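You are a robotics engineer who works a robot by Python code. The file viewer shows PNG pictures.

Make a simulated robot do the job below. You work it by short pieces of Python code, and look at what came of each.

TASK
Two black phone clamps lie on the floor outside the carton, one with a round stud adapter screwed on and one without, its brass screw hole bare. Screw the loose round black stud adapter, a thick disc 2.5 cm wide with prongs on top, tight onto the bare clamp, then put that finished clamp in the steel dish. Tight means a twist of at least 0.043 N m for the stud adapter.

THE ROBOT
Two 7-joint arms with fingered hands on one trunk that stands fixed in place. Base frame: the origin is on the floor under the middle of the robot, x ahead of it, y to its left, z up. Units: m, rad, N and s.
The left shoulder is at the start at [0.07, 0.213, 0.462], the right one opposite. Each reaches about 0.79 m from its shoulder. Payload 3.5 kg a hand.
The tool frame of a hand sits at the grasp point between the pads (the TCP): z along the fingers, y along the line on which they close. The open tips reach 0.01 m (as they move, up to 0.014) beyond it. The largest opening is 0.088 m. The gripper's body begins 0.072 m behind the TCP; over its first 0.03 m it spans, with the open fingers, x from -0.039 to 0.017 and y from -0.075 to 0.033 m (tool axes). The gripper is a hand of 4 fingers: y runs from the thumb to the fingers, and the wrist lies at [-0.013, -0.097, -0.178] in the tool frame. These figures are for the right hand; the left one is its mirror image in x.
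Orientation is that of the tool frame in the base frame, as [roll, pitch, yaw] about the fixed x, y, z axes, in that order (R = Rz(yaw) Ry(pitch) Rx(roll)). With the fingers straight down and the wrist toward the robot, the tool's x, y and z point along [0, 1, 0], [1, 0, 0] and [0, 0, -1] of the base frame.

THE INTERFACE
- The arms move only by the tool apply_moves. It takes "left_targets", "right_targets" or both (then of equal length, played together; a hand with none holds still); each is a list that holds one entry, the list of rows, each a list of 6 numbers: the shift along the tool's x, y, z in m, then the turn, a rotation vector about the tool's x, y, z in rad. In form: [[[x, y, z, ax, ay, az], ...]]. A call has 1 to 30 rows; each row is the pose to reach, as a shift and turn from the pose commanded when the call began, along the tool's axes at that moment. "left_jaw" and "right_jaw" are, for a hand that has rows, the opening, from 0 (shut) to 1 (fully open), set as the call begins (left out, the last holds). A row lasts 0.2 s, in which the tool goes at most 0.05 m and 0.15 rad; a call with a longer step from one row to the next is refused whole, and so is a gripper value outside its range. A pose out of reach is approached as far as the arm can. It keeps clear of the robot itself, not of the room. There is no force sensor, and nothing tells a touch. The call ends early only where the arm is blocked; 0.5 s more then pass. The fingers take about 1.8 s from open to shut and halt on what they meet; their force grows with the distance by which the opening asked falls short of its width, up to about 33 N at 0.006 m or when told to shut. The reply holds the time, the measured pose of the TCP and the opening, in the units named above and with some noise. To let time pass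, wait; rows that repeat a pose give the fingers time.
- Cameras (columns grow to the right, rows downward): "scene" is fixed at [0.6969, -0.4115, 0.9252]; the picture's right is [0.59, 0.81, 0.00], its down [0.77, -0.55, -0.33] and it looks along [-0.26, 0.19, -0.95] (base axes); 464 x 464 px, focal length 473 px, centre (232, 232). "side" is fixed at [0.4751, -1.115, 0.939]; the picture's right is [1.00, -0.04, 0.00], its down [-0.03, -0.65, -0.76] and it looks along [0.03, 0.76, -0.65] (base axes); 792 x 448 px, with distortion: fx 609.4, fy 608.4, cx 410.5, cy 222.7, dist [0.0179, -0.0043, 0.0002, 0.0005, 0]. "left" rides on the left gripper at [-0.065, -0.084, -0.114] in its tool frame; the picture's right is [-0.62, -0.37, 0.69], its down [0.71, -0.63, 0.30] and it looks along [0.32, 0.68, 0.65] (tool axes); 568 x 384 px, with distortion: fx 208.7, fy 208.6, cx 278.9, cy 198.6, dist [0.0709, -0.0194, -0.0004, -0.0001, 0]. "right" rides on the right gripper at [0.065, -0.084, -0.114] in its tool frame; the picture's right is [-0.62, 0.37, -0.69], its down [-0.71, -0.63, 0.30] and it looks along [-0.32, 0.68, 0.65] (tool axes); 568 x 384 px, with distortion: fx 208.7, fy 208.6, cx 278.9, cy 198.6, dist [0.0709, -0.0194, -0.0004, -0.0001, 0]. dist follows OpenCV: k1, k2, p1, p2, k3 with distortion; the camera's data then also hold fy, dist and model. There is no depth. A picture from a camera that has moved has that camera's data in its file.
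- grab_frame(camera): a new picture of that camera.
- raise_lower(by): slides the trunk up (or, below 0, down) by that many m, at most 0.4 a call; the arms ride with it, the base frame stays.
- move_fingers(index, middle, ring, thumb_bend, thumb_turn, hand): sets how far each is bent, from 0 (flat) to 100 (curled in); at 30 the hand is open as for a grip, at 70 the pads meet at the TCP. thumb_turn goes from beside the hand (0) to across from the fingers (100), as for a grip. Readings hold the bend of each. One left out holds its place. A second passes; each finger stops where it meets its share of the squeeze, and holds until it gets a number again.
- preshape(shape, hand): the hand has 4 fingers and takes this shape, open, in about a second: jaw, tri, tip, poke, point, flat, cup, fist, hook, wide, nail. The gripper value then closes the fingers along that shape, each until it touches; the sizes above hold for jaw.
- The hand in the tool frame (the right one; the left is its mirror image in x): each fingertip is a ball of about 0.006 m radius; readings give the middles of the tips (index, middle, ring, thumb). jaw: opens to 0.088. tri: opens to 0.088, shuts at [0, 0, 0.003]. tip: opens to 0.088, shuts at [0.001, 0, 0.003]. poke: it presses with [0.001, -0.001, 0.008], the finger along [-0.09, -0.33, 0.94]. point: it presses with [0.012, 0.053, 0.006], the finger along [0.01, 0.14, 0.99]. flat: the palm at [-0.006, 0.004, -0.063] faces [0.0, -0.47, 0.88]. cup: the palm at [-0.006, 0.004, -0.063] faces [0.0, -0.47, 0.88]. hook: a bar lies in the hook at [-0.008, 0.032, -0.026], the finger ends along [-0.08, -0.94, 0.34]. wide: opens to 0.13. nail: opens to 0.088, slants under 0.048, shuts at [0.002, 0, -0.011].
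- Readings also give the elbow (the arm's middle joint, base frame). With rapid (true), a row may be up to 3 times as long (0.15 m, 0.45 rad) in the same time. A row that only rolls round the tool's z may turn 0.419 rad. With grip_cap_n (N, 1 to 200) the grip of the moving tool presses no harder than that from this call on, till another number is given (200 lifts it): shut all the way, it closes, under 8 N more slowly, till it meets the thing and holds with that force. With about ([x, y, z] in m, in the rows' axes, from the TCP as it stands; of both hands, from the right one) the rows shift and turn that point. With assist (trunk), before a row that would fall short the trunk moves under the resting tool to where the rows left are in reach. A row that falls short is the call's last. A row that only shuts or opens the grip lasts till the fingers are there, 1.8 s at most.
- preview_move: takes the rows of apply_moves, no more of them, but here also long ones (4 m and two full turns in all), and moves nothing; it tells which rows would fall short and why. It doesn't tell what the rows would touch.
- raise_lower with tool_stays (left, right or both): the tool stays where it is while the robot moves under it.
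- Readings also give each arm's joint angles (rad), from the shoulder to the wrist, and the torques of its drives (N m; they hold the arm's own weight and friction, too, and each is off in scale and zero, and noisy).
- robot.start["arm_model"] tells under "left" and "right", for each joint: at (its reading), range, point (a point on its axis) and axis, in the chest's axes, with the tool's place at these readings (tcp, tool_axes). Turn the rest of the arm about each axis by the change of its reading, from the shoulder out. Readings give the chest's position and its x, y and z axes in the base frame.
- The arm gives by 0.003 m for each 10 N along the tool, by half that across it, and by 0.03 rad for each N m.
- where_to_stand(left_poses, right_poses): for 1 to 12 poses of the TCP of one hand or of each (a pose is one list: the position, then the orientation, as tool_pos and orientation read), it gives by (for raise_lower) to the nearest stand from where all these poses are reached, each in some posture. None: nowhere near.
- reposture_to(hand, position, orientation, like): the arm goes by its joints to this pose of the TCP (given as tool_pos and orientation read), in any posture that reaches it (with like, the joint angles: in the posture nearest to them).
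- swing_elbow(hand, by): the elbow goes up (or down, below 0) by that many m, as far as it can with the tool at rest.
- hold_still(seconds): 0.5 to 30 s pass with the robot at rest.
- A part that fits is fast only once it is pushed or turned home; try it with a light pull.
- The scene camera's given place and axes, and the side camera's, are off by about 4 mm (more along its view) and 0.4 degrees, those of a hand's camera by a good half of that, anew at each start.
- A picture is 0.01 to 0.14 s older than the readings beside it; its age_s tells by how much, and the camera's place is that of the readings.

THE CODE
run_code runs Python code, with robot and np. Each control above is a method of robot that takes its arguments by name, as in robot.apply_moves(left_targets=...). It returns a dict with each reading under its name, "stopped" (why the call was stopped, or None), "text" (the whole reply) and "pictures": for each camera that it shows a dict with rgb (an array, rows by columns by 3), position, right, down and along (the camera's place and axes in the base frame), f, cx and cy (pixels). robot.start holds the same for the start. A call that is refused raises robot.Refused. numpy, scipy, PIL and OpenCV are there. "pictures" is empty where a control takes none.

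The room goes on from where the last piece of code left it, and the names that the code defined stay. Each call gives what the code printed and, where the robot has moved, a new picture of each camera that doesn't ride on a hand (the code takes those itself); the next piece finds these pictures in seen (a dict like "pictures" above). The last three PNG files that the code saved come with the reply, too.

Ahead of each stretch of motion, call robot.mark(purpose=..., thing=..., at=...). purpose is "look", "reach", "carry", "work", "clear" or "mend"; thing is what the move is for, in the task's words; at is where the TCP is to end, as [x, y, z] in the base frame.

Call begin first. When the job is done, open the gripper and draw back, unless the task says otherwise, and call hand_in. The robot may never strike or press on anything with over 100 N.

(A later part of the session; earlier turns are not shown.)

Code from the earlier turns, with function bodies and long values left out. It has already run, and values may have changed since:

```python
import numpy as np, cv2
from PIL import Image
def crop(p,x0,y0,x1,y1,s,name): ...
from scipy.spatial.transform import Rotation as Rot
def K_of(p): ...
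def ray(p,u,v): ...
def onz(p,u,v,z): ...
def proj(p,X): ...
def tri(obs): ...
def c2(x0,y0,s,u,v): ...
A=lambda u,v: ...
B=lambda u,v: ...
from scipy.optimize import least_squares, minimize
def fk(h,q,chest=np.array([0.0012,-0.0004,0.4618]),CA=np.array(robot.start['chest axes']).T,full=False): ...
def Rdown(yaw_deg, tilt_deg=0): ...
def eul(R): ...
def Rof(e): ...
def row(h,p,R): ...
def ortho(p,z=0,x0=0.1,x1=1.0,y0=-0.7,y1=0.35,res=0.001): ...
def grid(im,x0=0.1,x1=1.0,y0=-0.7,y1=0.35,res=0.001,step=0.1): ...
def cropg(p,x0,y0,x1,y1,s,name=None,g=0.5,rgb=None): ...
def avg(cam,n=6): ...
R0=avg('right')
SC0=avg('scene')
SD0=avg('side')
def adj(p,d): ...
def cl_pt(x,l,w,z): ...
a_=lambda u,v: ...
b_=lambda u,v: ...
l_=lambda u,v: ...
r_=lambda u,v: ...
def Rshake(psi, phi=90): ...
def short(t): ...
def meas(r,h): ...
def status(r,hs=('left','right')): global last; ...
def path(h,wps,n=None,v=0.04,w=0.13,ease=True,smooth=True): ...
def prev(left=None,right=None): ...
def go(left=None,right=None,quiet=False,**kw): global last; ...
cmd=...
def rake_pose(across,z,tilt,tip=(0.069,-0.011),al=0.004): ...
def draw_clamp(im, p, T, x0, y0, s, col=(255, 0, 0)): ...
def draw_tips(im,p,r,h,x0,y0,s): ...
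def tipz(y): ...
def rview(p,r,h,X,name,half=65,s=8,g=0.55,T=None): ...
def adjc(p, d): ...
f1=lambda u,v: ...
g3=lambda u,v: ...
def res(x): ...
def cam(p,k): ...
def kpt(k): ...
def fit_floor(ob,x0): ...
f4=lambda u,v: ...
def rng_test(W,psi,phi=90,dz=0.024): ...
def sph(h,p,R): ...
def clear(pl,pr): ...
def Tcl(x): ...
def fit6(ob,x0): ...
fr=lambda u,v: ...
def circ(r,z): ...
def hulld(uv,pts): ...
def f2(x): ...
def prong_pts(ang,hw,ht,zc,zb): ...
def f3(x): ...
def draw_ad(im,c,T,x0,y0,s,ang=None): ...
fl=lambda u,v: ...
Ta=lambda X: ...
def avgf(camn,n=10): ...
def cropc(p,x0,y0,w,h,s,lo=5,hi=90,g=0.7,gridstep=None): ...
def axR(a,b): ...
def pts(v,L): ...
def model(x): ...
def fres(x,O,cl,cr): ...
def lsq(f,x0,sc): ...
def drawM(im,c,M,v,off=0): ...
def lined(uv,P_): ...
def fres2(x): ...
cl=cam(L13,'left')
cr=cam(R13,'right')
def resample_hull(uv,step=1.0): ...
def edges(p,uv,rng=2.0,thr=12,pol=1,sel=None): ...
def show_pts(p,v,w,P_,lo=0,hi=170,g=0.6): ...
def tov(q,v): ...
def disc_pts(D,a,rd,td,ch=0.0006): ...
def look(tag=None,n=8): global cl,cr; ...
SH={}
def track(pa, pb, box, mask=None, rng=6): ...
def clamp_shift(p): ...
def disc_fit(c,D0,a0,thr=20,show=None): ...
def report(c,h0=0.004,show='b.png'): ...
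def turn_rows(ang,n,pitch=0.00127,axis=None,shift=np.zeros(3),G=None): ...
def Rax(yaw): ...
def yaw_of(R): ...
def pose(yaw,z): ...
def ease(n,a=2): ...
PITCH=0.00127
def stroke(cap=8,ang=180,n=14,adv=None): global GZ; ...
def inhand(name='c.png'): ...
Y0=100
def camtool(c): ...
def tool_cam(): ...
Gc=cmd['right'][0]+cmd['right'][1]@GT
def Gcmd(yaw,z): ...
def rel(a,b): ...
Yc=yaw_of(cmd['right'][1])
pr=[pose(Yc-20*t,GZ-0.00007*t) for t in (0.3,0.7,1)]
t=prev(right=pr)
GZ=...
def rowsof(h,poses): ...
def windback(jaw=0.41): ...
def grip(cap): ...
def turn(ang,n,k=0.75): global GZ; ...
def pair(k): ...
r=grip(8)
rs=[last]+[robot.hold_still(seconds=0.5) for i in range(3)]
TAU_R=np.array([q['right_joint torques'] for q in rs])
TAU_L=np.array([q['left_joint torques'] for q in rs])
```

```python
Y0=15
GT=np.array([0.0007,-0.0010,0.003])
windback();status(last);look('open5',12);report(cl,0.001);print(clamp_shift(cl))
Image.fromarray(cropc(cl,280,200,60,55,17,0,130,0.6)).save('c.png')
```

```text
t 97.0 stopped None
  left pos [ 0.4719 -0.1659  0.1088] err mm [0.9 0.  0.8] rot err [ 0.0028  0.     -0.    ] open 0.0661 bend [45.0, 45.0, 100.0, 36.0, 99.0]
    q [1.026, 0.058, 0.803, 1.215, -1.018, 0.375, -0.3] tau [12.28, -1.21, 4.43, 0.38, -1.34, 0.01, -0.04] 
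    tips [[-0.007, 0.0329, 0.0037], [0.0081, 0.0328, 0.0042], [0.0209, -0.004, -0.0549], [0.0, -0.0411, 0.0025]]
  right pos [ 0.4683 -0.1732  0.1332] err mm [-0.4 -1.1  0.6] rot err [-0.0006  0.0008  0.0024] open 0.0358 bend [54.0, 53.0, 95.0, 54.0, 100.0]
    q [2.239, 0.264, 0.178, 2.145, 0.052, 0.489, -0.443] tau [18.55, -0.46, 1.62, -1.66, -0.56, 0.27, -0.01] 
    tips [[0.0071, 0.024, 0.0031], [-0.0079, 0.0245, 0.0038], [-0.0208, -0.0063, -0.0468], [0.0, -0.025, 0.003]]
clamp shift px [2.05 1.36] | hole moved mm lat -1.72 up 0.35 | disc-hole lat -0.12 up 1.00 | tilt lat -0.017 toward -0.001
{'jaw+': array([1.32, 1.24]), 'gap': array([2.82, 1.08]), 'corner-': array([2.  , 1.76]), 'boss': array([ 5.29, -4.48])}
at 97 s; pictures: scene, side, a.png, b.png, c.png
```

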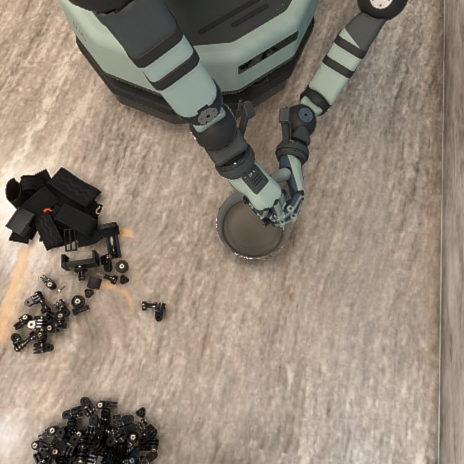

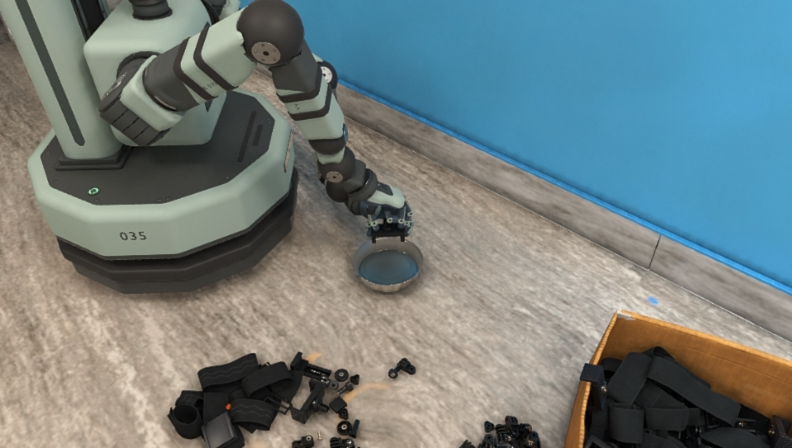

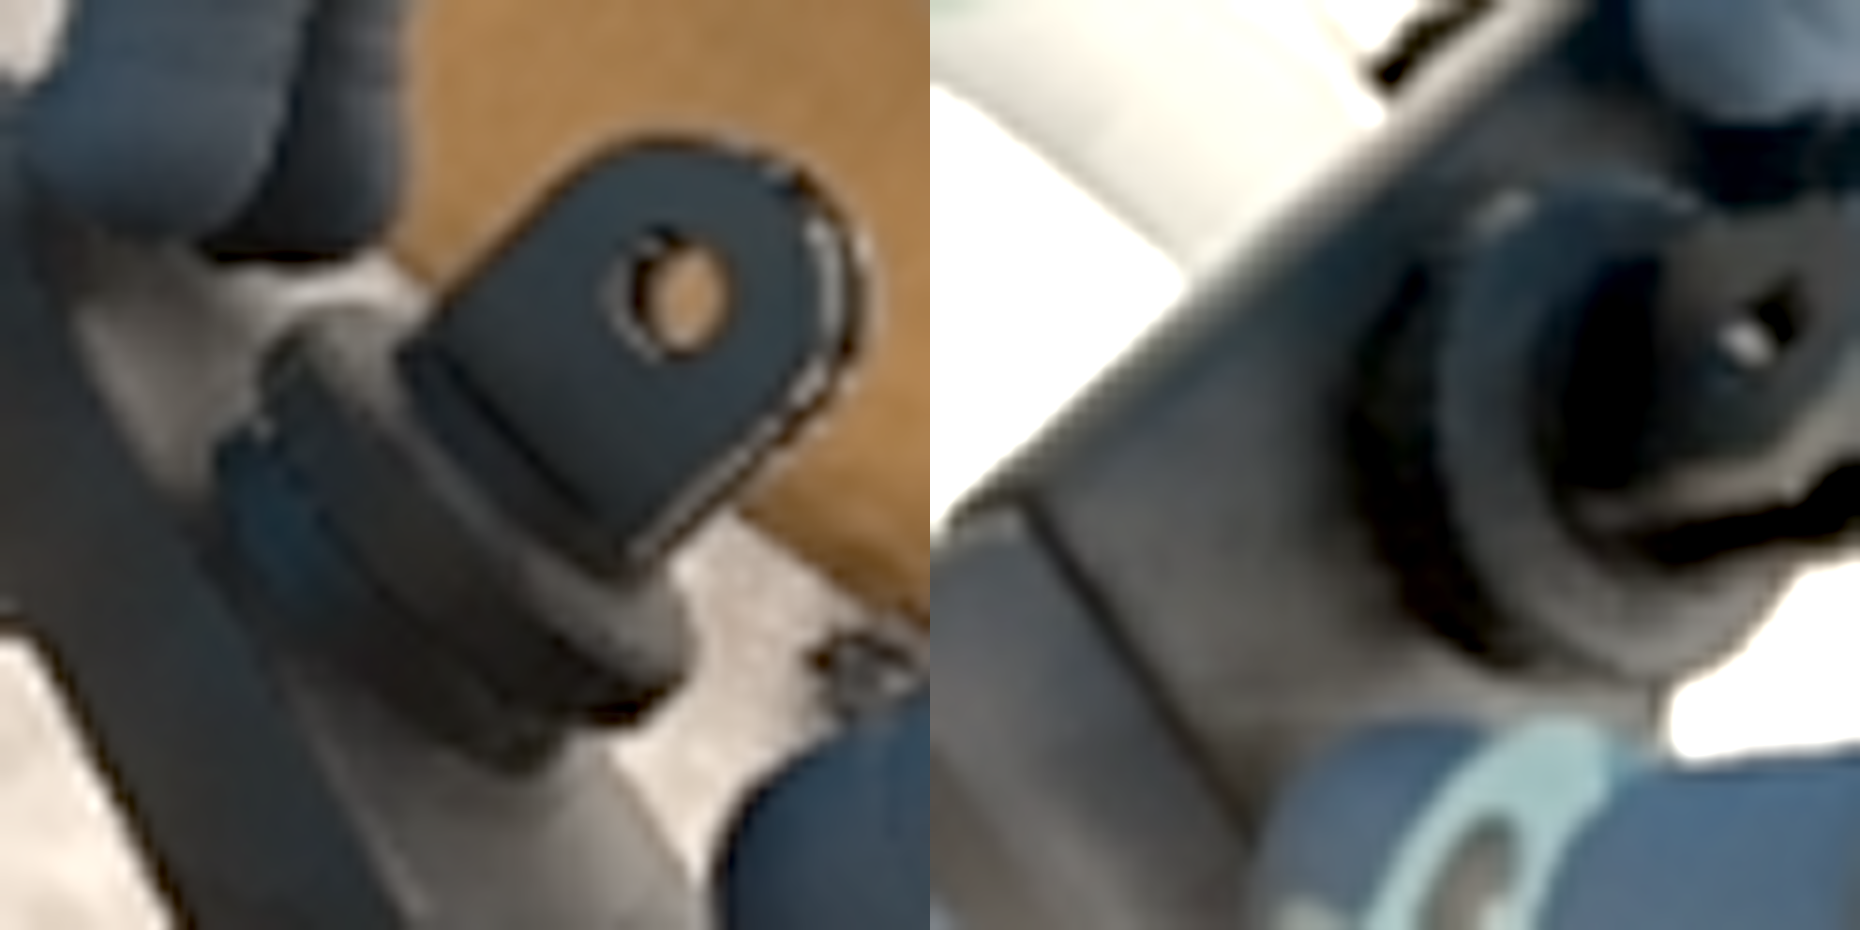

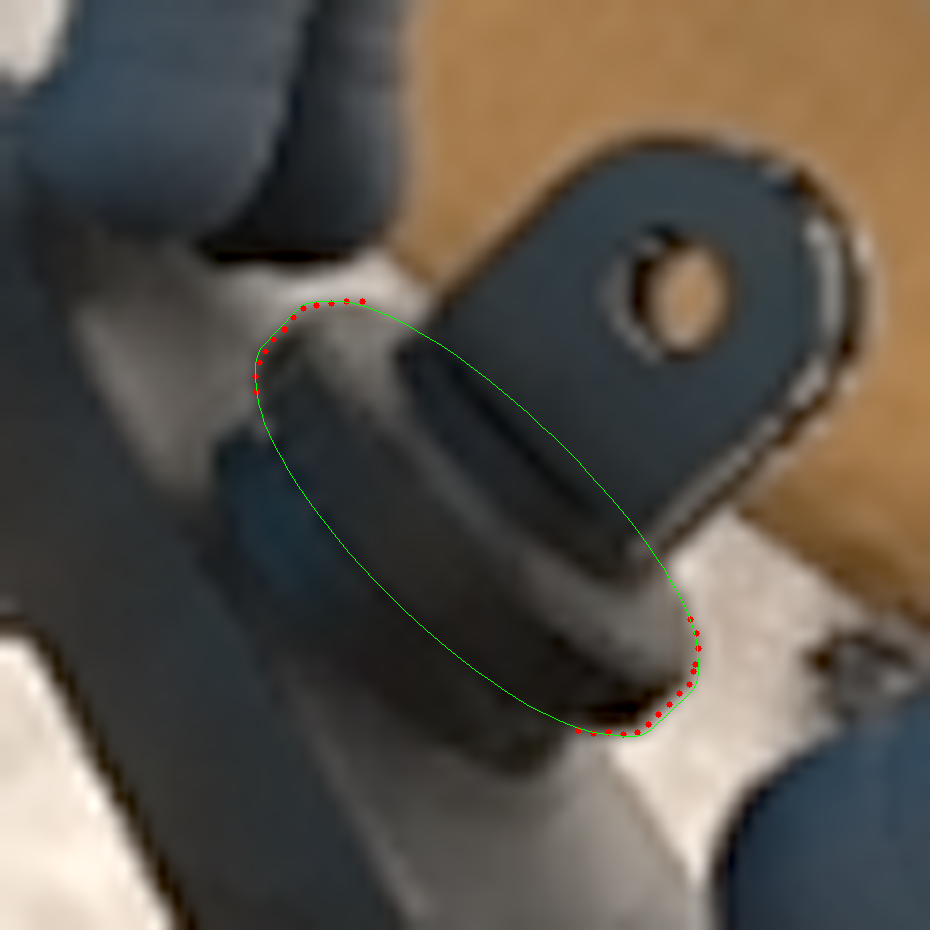

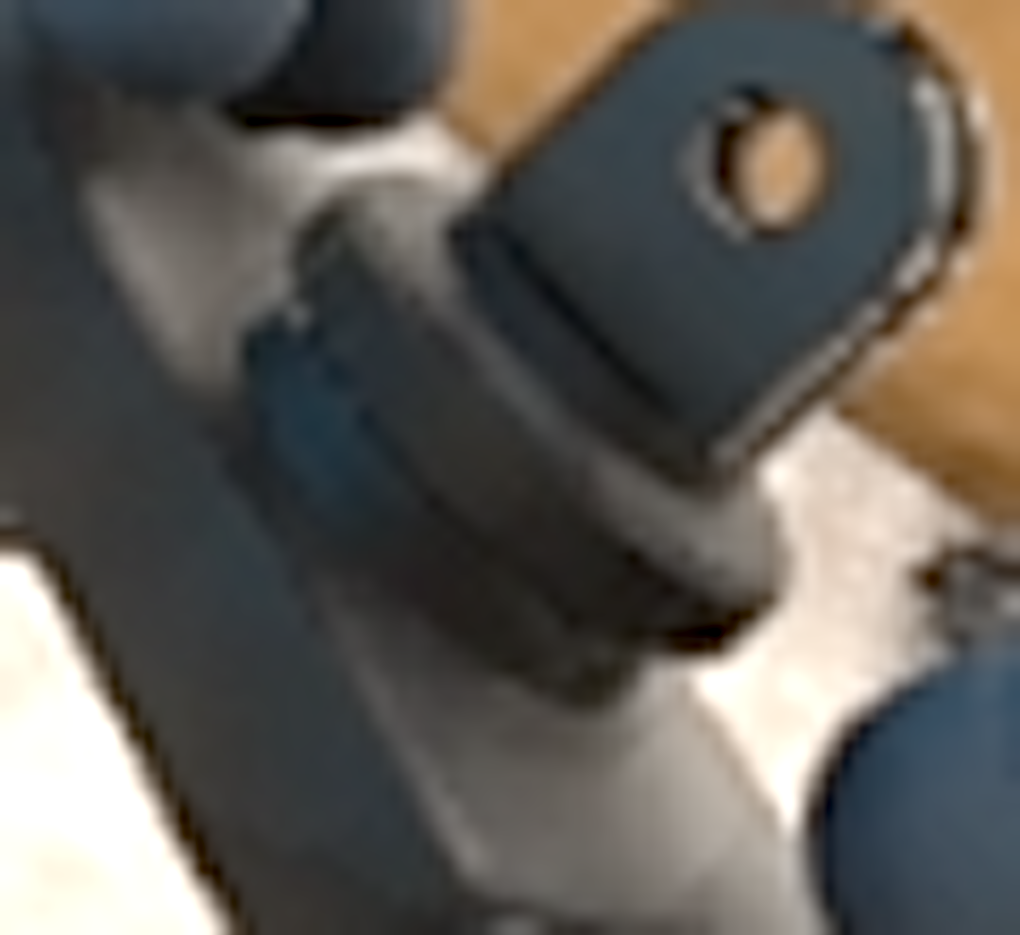

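```python
GZ-=0.0012;Gc=Gc+[0.0003,0.0006,0]
robot.mark(purpose='work',thing='stud adapter',at=[float(x) for x in pose(-20,GZ)[0]])
r=go(right=[pose(15,GZ)]*6,right_jaw=0.0,grip_cap_n=9);status(r,['left'])
look('rim3');base3=r
assert 0.015<r['right_opening']<0.024
yc=(np.mean([r['right_fingertips'][i][1] for i in (0,1)])-0.0148+r['right_fingertips'][3][1]+0.0173)/2;print('disc y in tool',yc)
GT=np.array([0.0005,yc,0.003]);Gfix=cmd['right'][0]+cmd['right'][1]@GT
def Gcmd(yaw,z): return np.r_[Gfix[:2],z]
turn(35,6,k=0);look('rim3e');print(clamp_shift(cl))
Image.fromarray(np.vstack([pair('rim3'),pair('rim3e')])).save('a.png')
```

```text
t 98.6 stopped None
  right pos [ 0.4694 -0.1717  0.1323] err mm [ 0.4 -0.2  0.9] rot err [-0.0003 -0.0002  0.0004] open 0.0173 bend [63.0, 64.0, 97.0, 60.0, 100.0]
    q [2.232, 0.262, 0.18, 2.14, 0.052, 0.489, -0.44] tau [17.01, -0.82, 1.5, -1.04, -0.32, 0.03, 0.02] 
    tips [[0.0073, 0.0138, 0.003], [-0.007, 0.0118, 0.004], [-0.0208, -0.0056, -0.049], [0.0001, -0.0179, 0.0026]]
t 98.6 stopped None
  left pos [ 0.4716 -0.166   0.1085] err mm [ 0.6 -0.1  0.5] rot err [ 0.0028  0.     -0.    ] open 0.0647 bend [45.0, 45.0, 100.0, 37.0, 99.0]
    q [1.025, 0.058, 0.803, 1.213, -1.018, 0.375, -0.3] tau [13.72, -0.96, 4.77, 0.17, -1.73, 0.02, 0.04] 
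    tips [[-0.007, 0.0329, 0.0037], [0.0081, 0.0328, 0.0042], [0.0209, -0.004, -0.0549], [0.0013, -0.0425, 0.0029]]
disc y in tool -0.0013000000000000008
t 100.3 stopped None
  right pos [ 0.4683 -0.1735  0.1312] err mm [-0.4 -1.2 -0.2] rot err [-0.0016 -0.0004 -0.0037] open 0.0152 bend [63.0, 67.0, 100.0, 61.0, 100.0]
    q [2.197, -0.016, 0.368, 2.119, 0.653, 0.428, 0.613] tau [17.24, -0.01, 2.46, -2.16, -0.4, 0.3, 0.19] 
    tips [[0.008, 0.0132, 0.0024], [-0.0062, 0.0102, 0.0036], [-0.0207, -0.0029, -0.0547], [-0.003, -0.0168, 0.0015]]
t 100.3 stopped None
  left pos [ 0.4716 -0.1636  0.1073] err mm [ 0.6  2.3 -0.7] rot err [ 0.0015  0.0009 -0.0032] open 0.0646 bend [45.0, 45.0, 100.0, 37.0, 99.0]
    q [1.026, 0.061, 0.801, 1.213, -1.019, 0.372, -0.297] tau [12.35, -2.34, 4.85, 1.03, -1.59, -0.36, -0.06] 
    tips [[-0.007, 0.0329, 0.0037], [0.0081, 0.0328, 0.0042], [0.0209, -0.004, -0.0549], [-0.0004, -0.0411, 0.0031]]
{'jaw+': array([1.27, 1.76]), 'gap': array([1.03, 1.66]), 'corner-': array([1.62, 1.23]), 'boss': array([ 2.44, -8.54])}
at 100 s; pictures: scene, side, a.png
```

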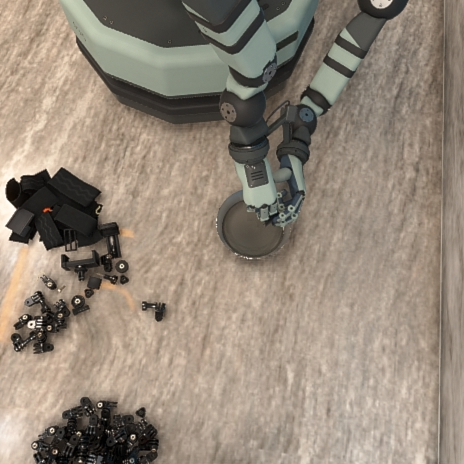

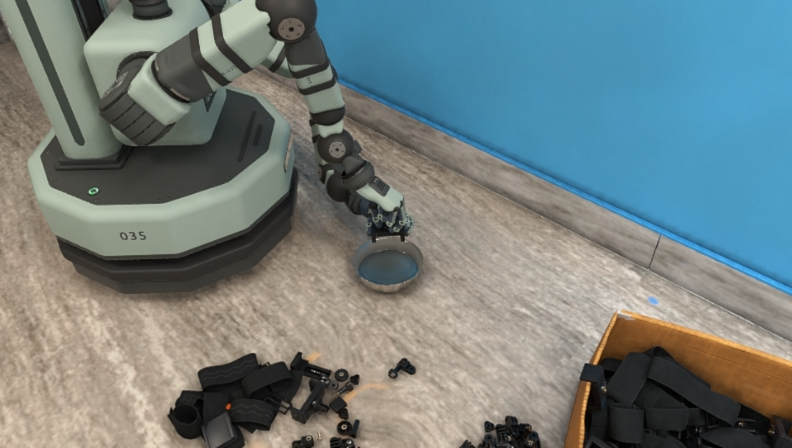

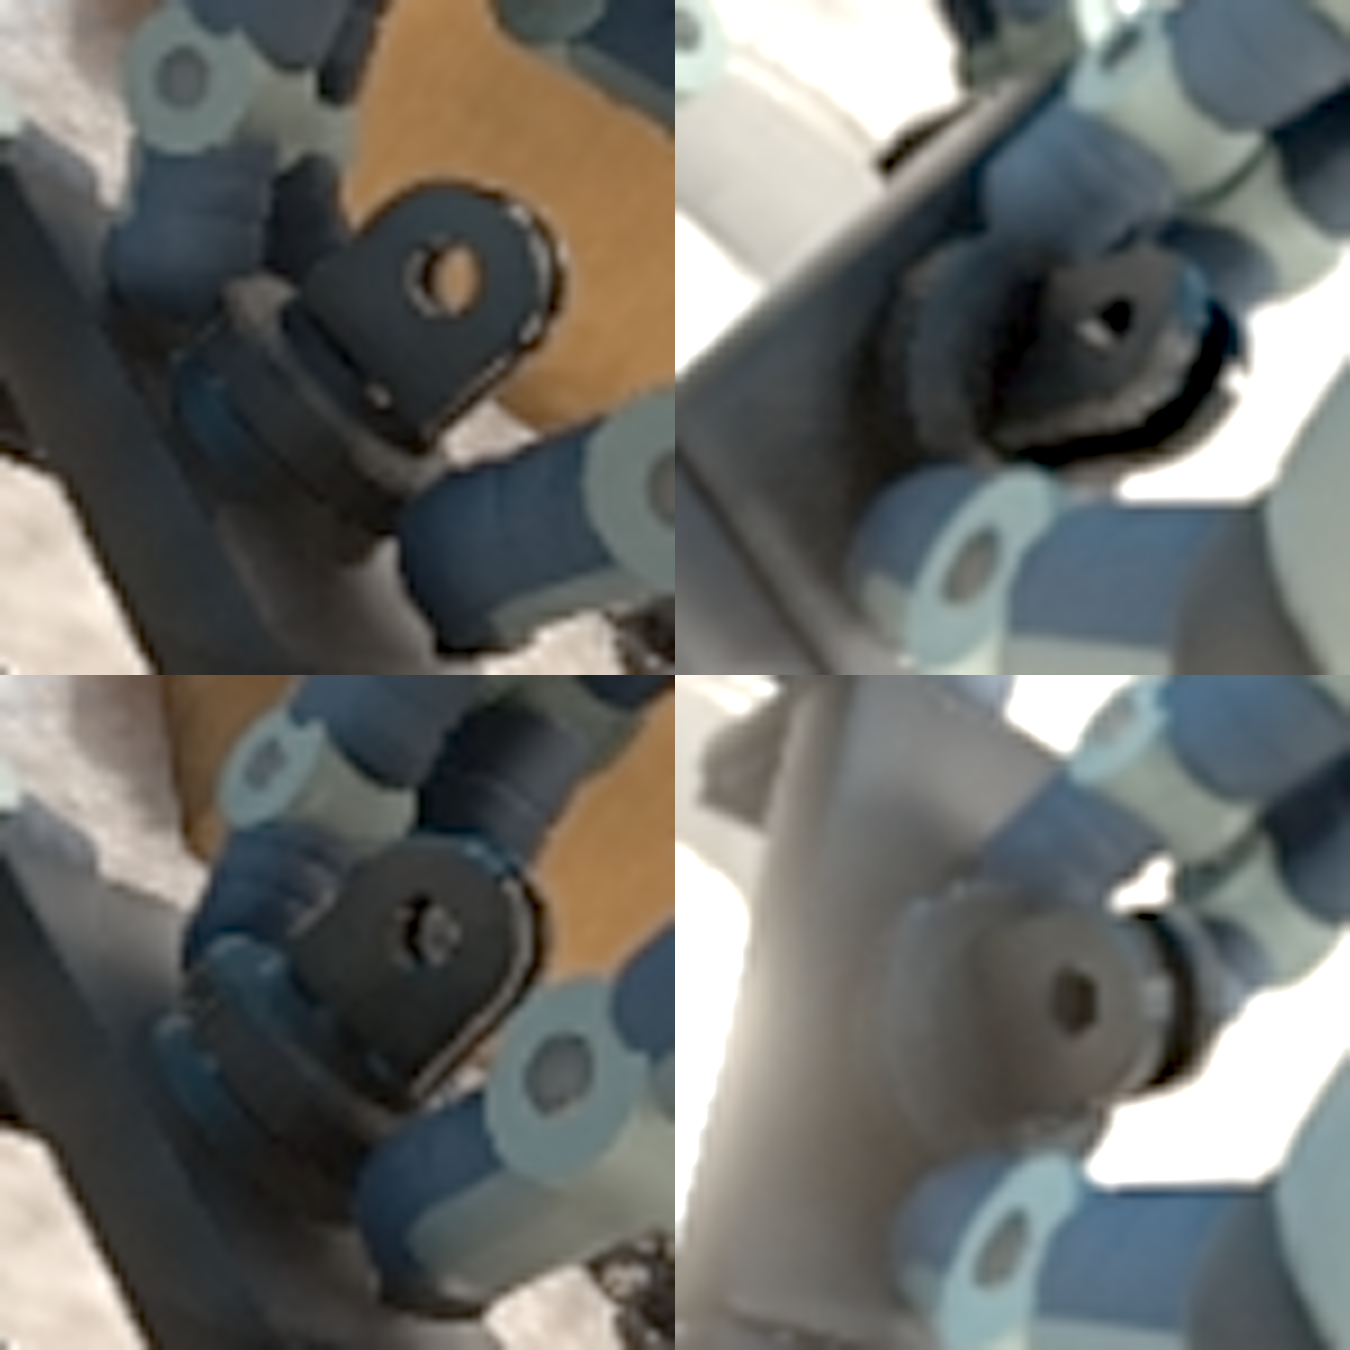

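```python
csc,csd=cam(SC0,'scene'),cam(SD0,'side')
a=cropg(csc,205,175,305,275,8,g=0.9);b=cropg(csd,338,215,438,315,8,g=0.9);Image.fromarray(np.hstack([a,b])).save('a.png')
cropg(cam(R0,'right'),40,40,180,150,7,'b.png',0.9)
print(last['left_elbow'],last['right_elbow'])
```

```text
[0.3133, 0.2113, 0.2656] [0.3259, -0.1954, 0.5885]
at 100 s; pictures: a.png, b.png
```

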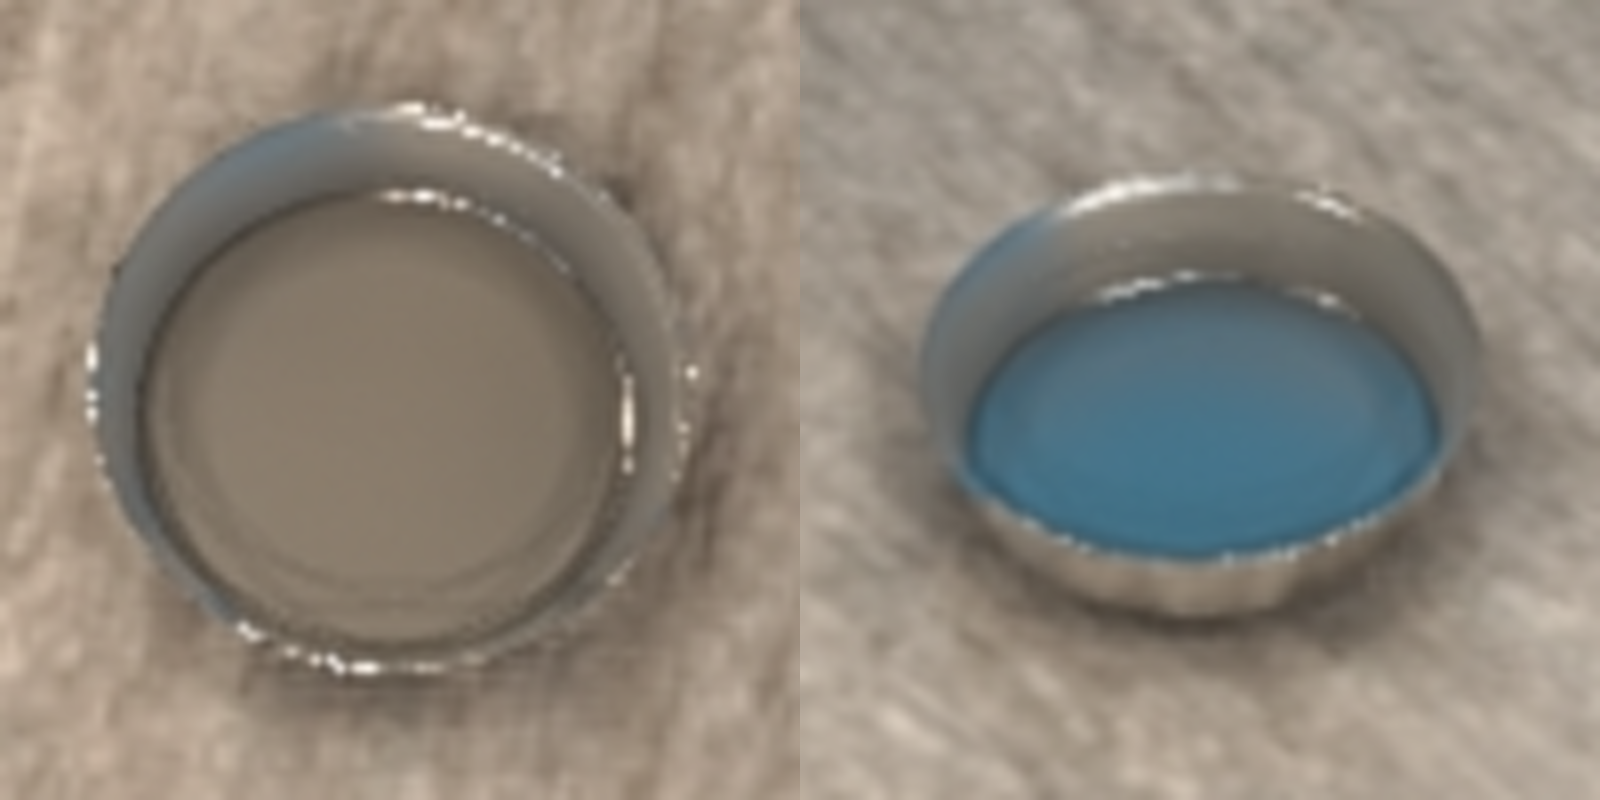

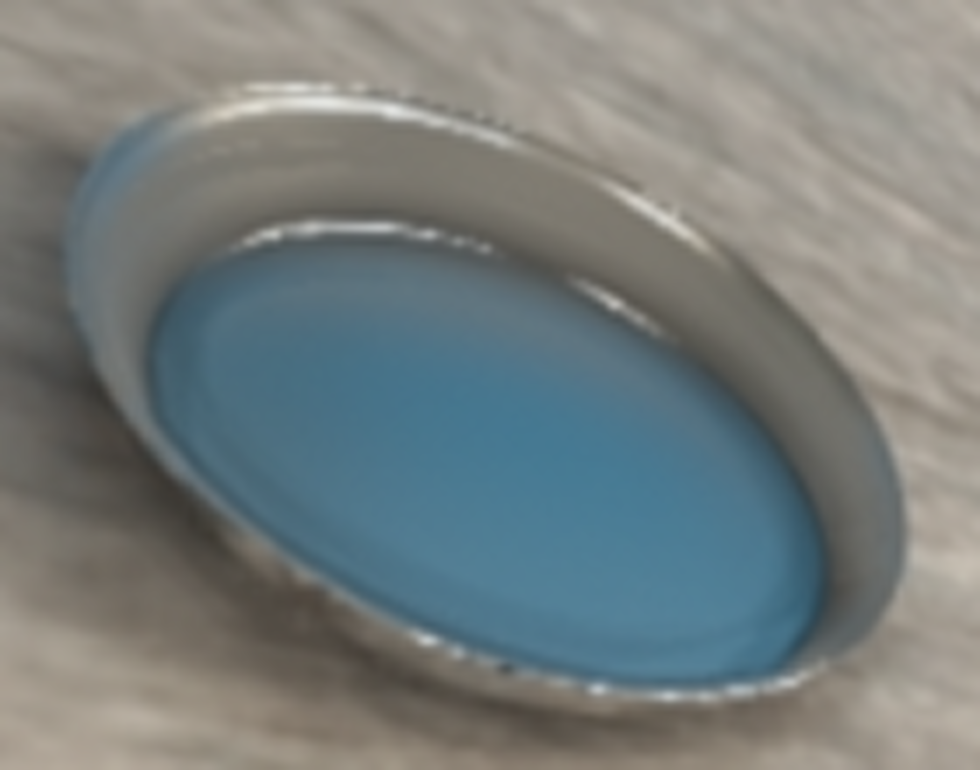

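```python
c0=cam(R0,'right')
rim=[(csc,pts((205,175,8),[(88,380),(130,235),(250,135),(410,103),(560,165),(692,372),(620,585),(370,672),(240,635)])),(csd,pts((338,215,8),[(u-800,v) for u,v in [(920,370),(1000,235),(1150,175),(1340,200),(1482,355),(1370,522),(1200,563),(1040,530)]])),(c0,pts((40,40,7),[(65,250),(130,125),(290,85),(620,185),(820,345),(905,530),(800,682),(600,692),(420,640),(150,440)]))]
bot=[(csc,pts((205,175,8),[(140,410),(230,235),(420,195),(560,262),(628,420),(400,642)])),(csd,pts((338,215,8),[(u-800,v) for u,v in [(970,440),(1050,322),(1190,277),(1330,300),(1438,430)]])),(c0,pts((40,40,7),[(150,360),(260,235),(400,230),(620,305),(760,430),(828,570)]))]
for nm,ob,z0 in [('rim',rim,0.035),('bottom',bot,0.003)]:
    f=lambda z:np.concatenate([hulld(proj(c,z[:3]+circ(z[3],0)),q) for c,q in ob])
    z,sd_,s=lsq(f,np.array([0.463,-0.177,z0,0.07]),np.ones(4)*0.001);print(nm,z,sd_,np.sqrt(np.mean(s.fun**2)))
DISH=z.copy()
pL,RLc=cmd['left']
pl=path('left',[(pL-0.07*RLc[:,2],RLc),(np.array([0.50,0.0,0.15]),Rshake(-86,80))],n=9)
pR,RRc=cmd['right']
Rp=Rdown(-5);pdown=np.array([DISH[0],DISH[1],0.050])
pr=[cmd['right']]*4+path('right',[(pdown,Rp)],n=7)
pl2=pl+[pl[-1]]*2
print(prev(left=pl2,right=pr));print([clear(a,b)[0] for a,b in zip(pl2,pr)])
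q=np.array(last['left_joint angles'])
def ik(h,p,R,q0):
    f=lambda q:np.r_[(fk(h,q,chest=np.array(last['chest position']))[0]-p)*100,Rot.from_matrix(fk(h,q)[1]@R.T).as_rotvec()*20,(q-q0)*0.05]
    return least_squares(f,q0).x
q2=ik('left',*pl[-1],q);P_=fk('left',q2,chest=np.array(last['chest position']),full=True)[2];print(q2,P_,(0.81-P_[:,0]-P_[:,1])/1.414)
```

```text
rim [ 0.4672 -0.1809  0.0398  0.0752] [0.0006 0.0007 0.0011 0.0004] 0.5809105632685823
bottom [ 0.4665 -0.1812  0.0127  0.0628] [0.0008 0.0009 0.0016 0.0007] 0.6019273957293793
every row is in reach
left fingertips at the last pose, as now bent (base frame): [[0.533, -0.002, 0.158], [0.533, 0.001, 0.143], [0.492, 0.059, 0.141], [0.459, -0.005, 0.151]]
right fingertips at the last pose, as now bent (base frame): [[0.482, -0.174, 0.048], [0.476, -0.189, 0.048], [0.461, -0.201, 0.106], [0.45, -0.182, 0.049]]
[0.026, 0.036, 0.052, 0.068, 0.078, 0.087, 0.087, 0.096, 0.103, 0.107, 0.109]
[ 1.3978  0.5059  0.5878  1.6807 -0.9825  0.2897 -0.3235] [[0.0715 0.1452 0.4372]
 [0.0715 0.2127 0.4372]
 [0.1478 0.2557 0.4239]
 [0.3293 0.3417 0.3678]
 [0.3602 0.2355 0.1737]
 [0.391  0.1702 0.1685]
 [0.427  0.1294 0.1608]] [0.4196 0.3719 0.2875 0.0983 0.1515 0.176  0.1794]
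at 100 s; pictures: scene, side
```

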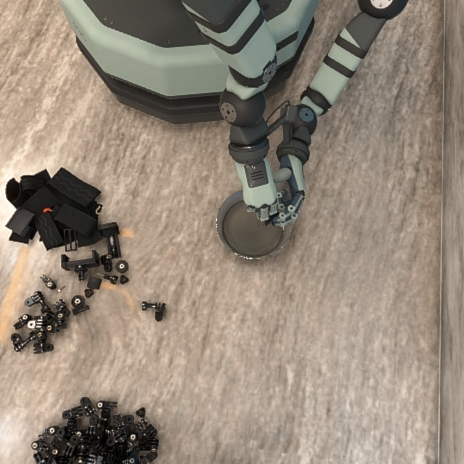

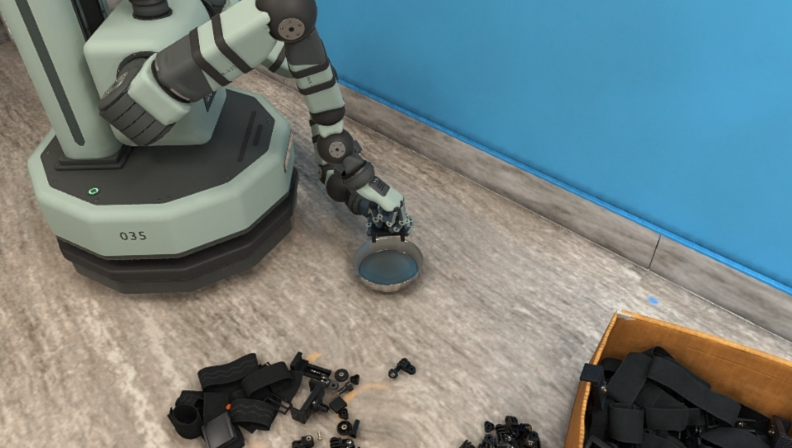

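```python
pl=path('left',[(pL-0.06*RLc[:,2],RLc),(np.array([0.47,-0.055,0.135]),Rshake(-86,84))],n=7)
Rp=Rdown(10);pdown=np.array([DISH[0]+0.0005,DISH[1],0.053])
pr=[cmd['right']]*3+path('right',[(pdown,Rp)],n=7)
pl2=pl+[pl[-1]]*3
t=prev(left=pl2,right=pr);print(short(t));print([clear(a,b)[0] for a,b in zip(pl2,pr)])
q2=ik('left',*pl[-1],q);P_=fk('left',q2,chest=np.array(last['chest position']),full=True)[2];print((0.81-P_[:,0]-P_[:,1])/1.414)
assert t.startswith('every')
robot.mark(purpose='clear',thing='finished phone clamp',at=[float(x) for x in pl[-1][0]])
r=go(left=[cmd['left']],left_jaw=1.0);status(r,['right'])
look('rel');Image.fromarray(np.hstack([cropc(cl,235,170,120,120,7,0,190,0.6),cropc(cr,200,170,120,120,7,0,160,0.6)])).save('a.png')
```

```text
every row is in reach
[0.026, 0.034, 0.048, 0.06, 0.067, 0.067, 0.066, 0.07, 0.075, 0.077]
[0.4196 0.3719 0.2936 0.1239 0.2068 0.2355 0.2392]
t 101.8 stopped None
  left pos [ 0.4728 -0.1658  0.1093] err mm [1.8 0.1 1.3] rot err [ 0.0027  0.0007 -0.0022] open 0.0808 bend [31.0, 30.0, 95.0, 34.0, 97.0]
    q [1.026, 0.058, 0.803, 1.215, -1.018, 0.377, -0.3] tau [11.73, -0.83, 4.2, 0.6, -1.27, 0.03, -0.1] 
    tips [[-0.007, 0.0482, 0.0027], [0.0068, 0.0506, 0.0028], [0.021, -0.0064, -0.0472], [-0.0017, -0.0492, 0.0005]]
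t 101.8 stopped None
  right pos [ 0.4682 -0.1721  0.1325] err mm [-0.5  0.2  1.1] rot err [ 0.0009  0.0008 -0.0008] open 0.017 bend [62.0, 68.0, 100.0, 60.0, 100.0]
    q [2.196, -0.017, 0.368, 2.115, 0.649, 0.426, 0.609] tau [19.03, 1.08, 1.14, -2.29, 0.46, 0.24, 0.02] 
    tips [[0.0069, 0.0149, 0.0037], [-0.0079, 0.0098, 0.0018], [-0.0208, -0.0026, -0.0552], [0.0015, -0.0169, 0.0019]]
at 102 s; pictures: scene, side, a.png
```

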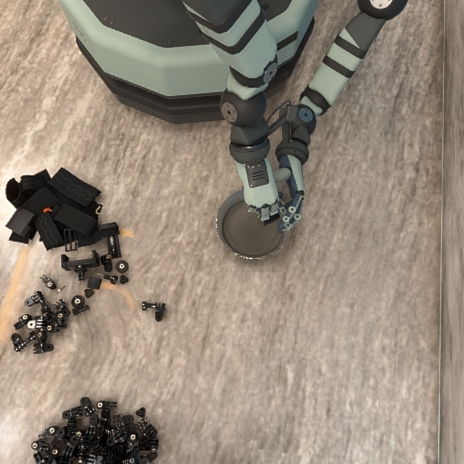

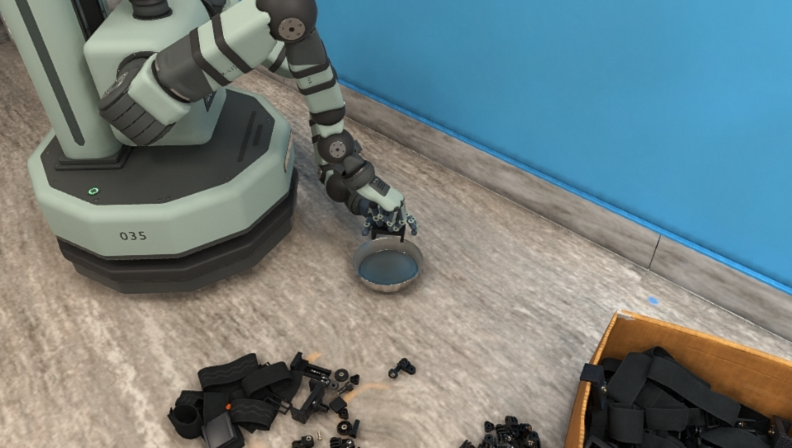

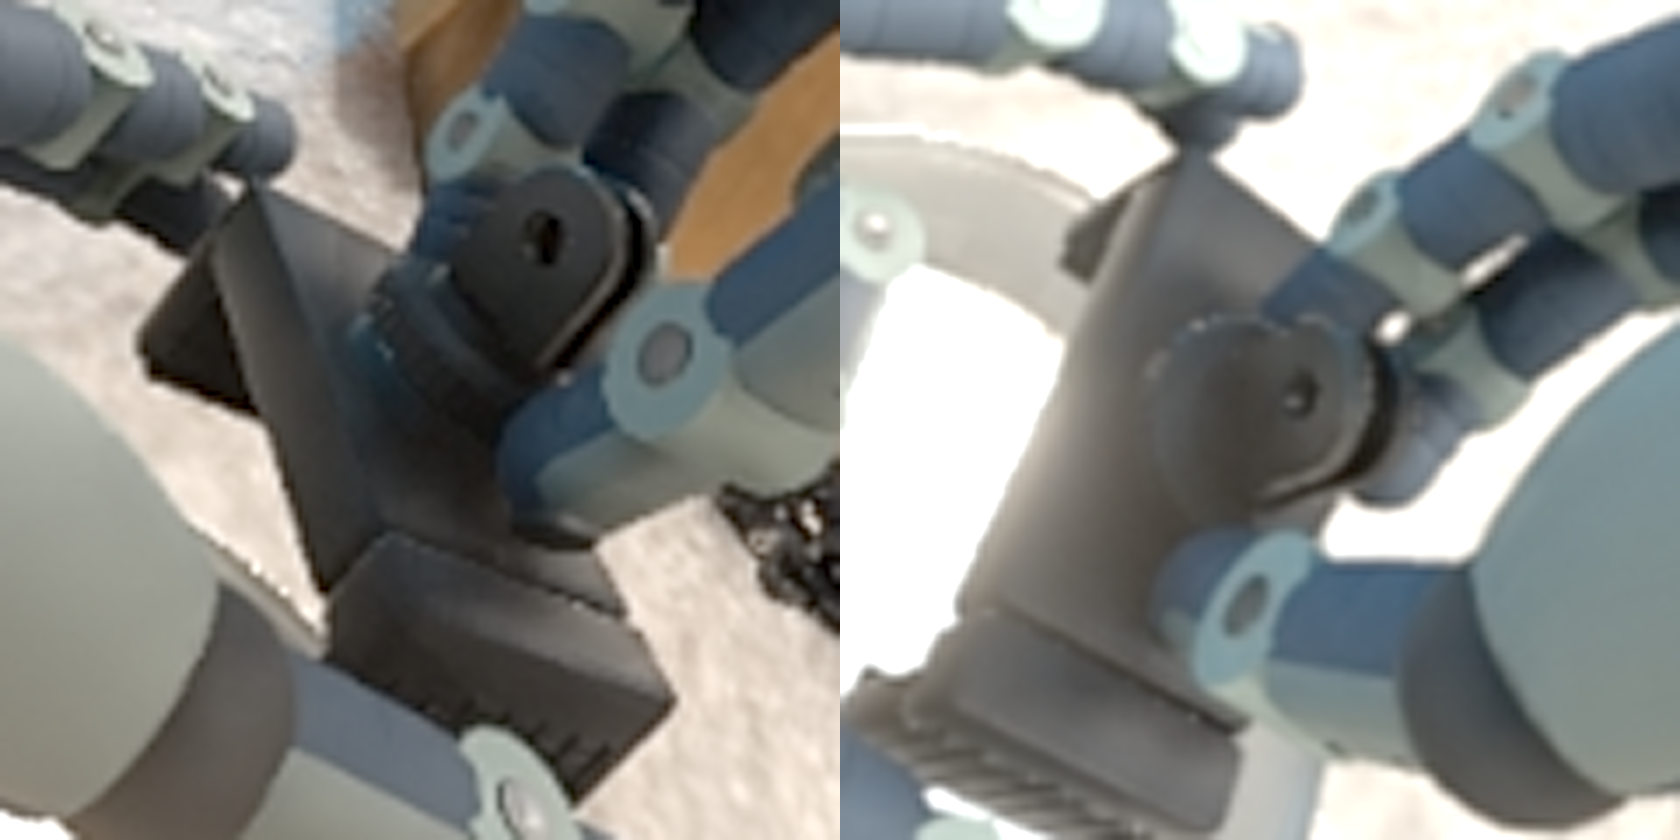

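```python
pdown=np.array([DISH[0],DISH[1]-0.003,0.051])
pr=[cmd['right']]*3+path('right',[(pdown,Rp)],n=7)
robot.mark(purpose='carry',thing='finished phone clamp',at=[float(x) for x in pdown])
r=go(left=pl2,right=pr);base4=r
look('dish1')
pm,Rm=meas(r,'right')
vl=rview(cl,None,'left',pm-[0,0,0.02],'a.png',half=45,s=10,g=0.6)
vr=rview(cr,None,'left',pm-[0,0,0.015],'b.png',half=75,s=6,g=0.6)
cropg(avg('side',4),345,215,435,305,10,'c.png',0.7);
```

```text
t 104.7 stopped None
  left pos [ 0.4701 -0.0519  0.1356] err mm [0.1 3.1 0.6] rot err [-0.0031  0.0017  0.0059] open 0.0857 bend [31.0, 30.0, 95.0, 30.0, 97.0]
    q [1.262, 0.375, 0.641, 1.646, -1.087, 0.377, -0.412] tau [12.54, 1.31, 4.01, 0.8, -1.22, -0.01, 0.0] 
    tips [[-0.007, 0.0482, 0.0027], [0.0068, 0.0506, 0.0028], [0.0209, -0.0051, -0.0459], [-0.0004, -0.0497, 0.001]]
  right pos [ 0.4661 -0.1827  0.0527] err mm [-0.4  1.5  1.7] rot err [-0.004  -0.0001  0.0027] open 0.0155 bend [62.0, 70.0, 100.0, 61.0, 100.0]
    q [1.967, 0.171, 0.098, 2.007, -0.059, 0.658, -0.368] tau [19.26, 0.0, 1.13, -1.16, -0.39, 0.37, 0.12] 
    tips [[0.0082, 0.0139, 0.0032], [-0.008, 0.0081, 0.0017], [-0.0208, -0.0026, -0.0552], [-0.0007, -0.0175, 0.003]]
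a.png x0,y0,s 276 270 10
b.png x0,y0,s 179 163 6
at 105 s; pictures: scene, side, a.png, b.png, c.png
```

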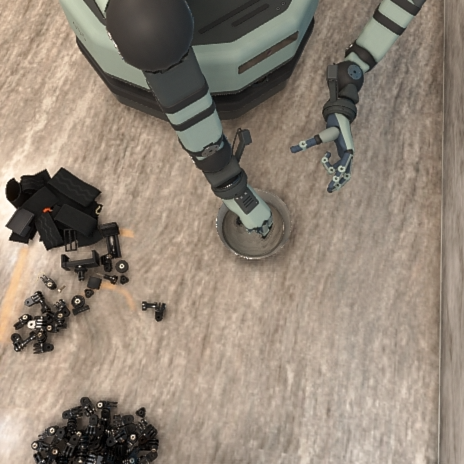

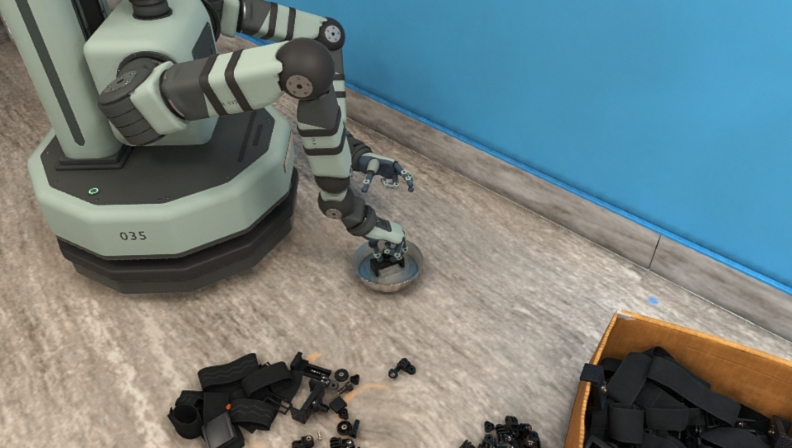

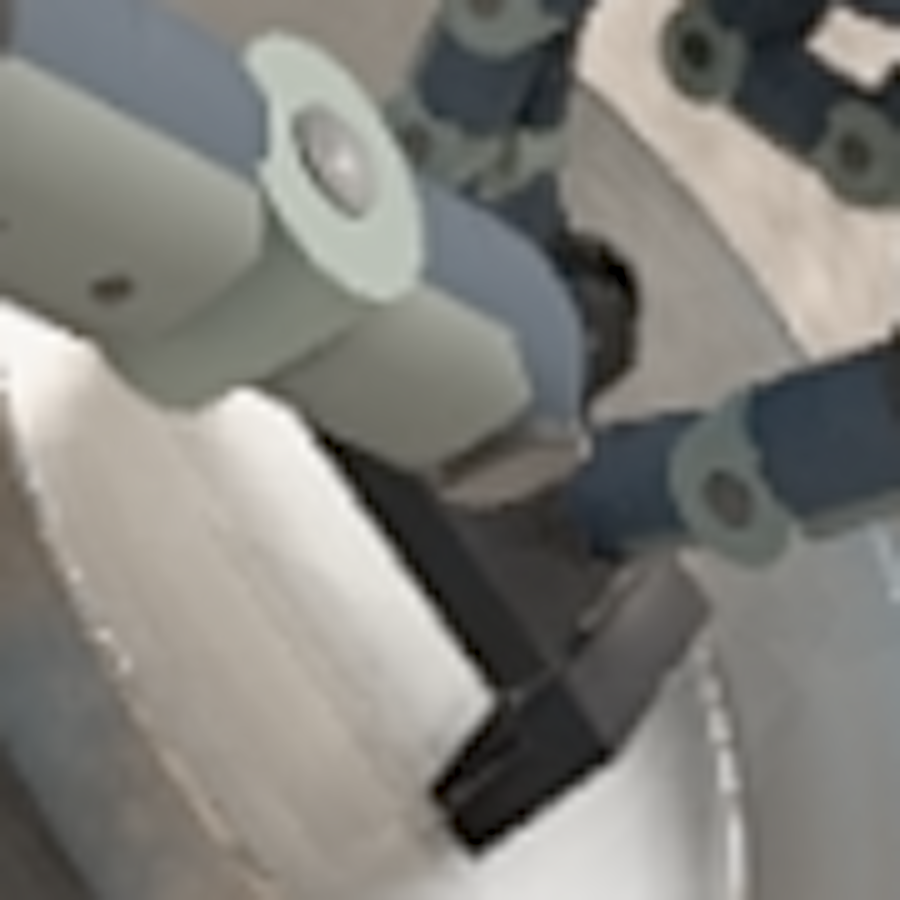

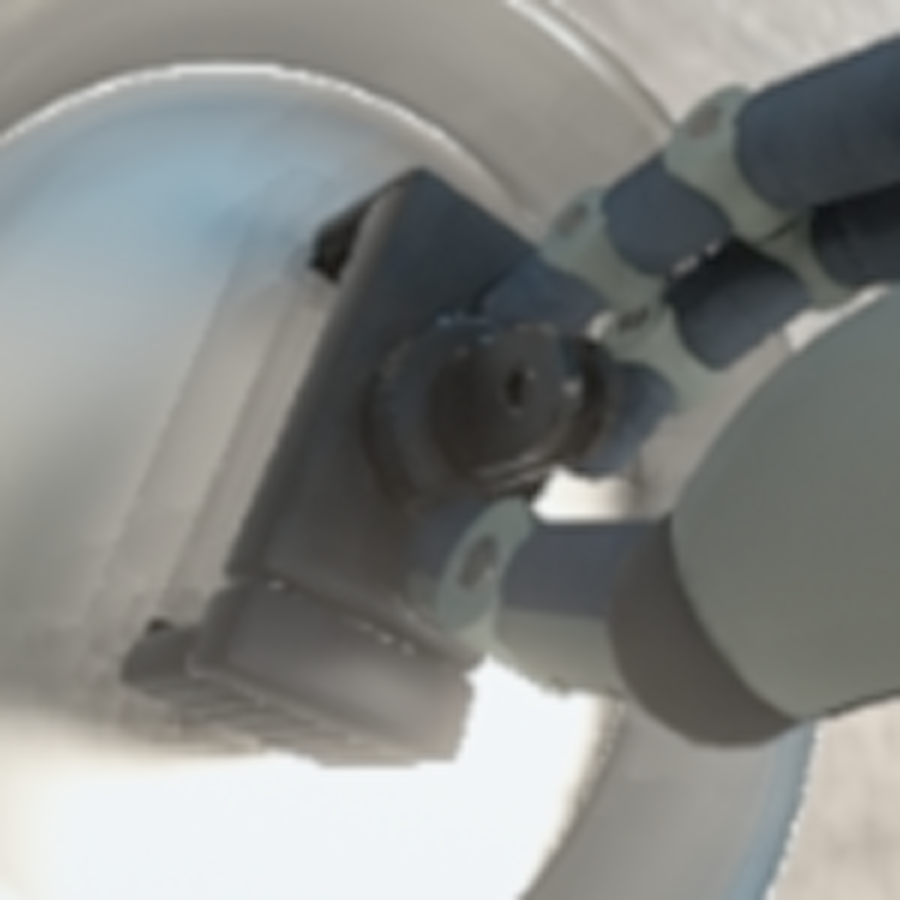

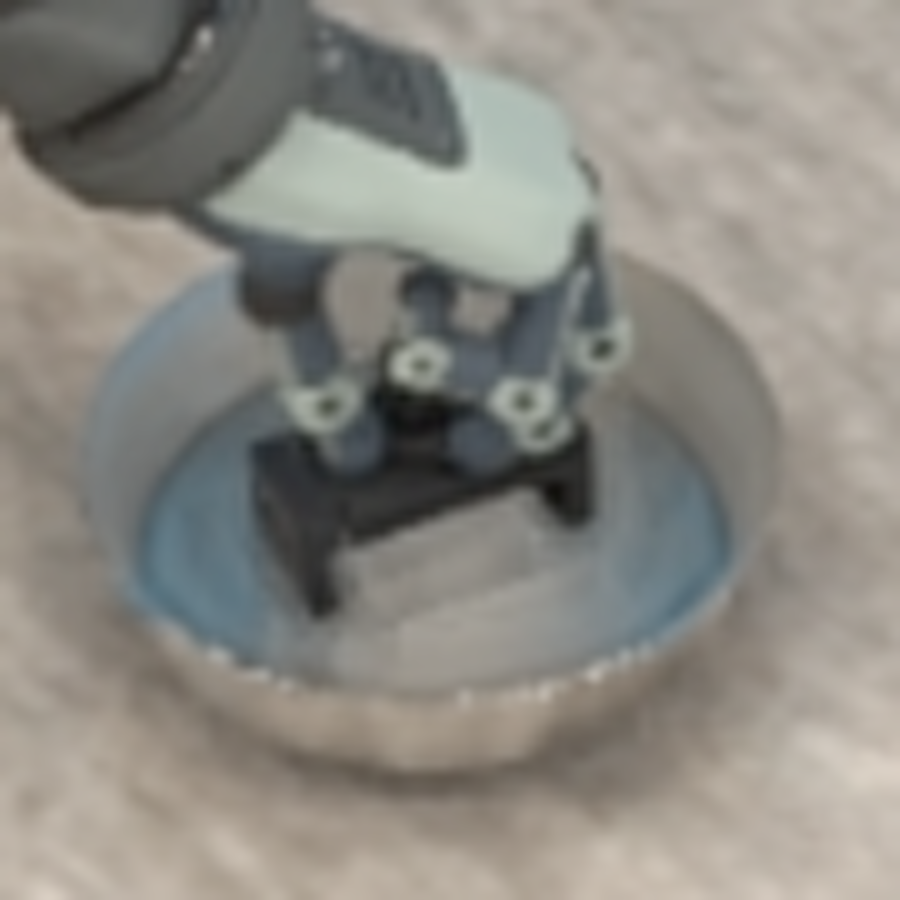

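```python
print(cmd['right'][0])
cropg(avg('side',4),345,215,435,305,10,'c.png',0.7)
```

```text
[ 0.4665 -0.1842  0.051 ]
at 105 s; pictures: c.png
```

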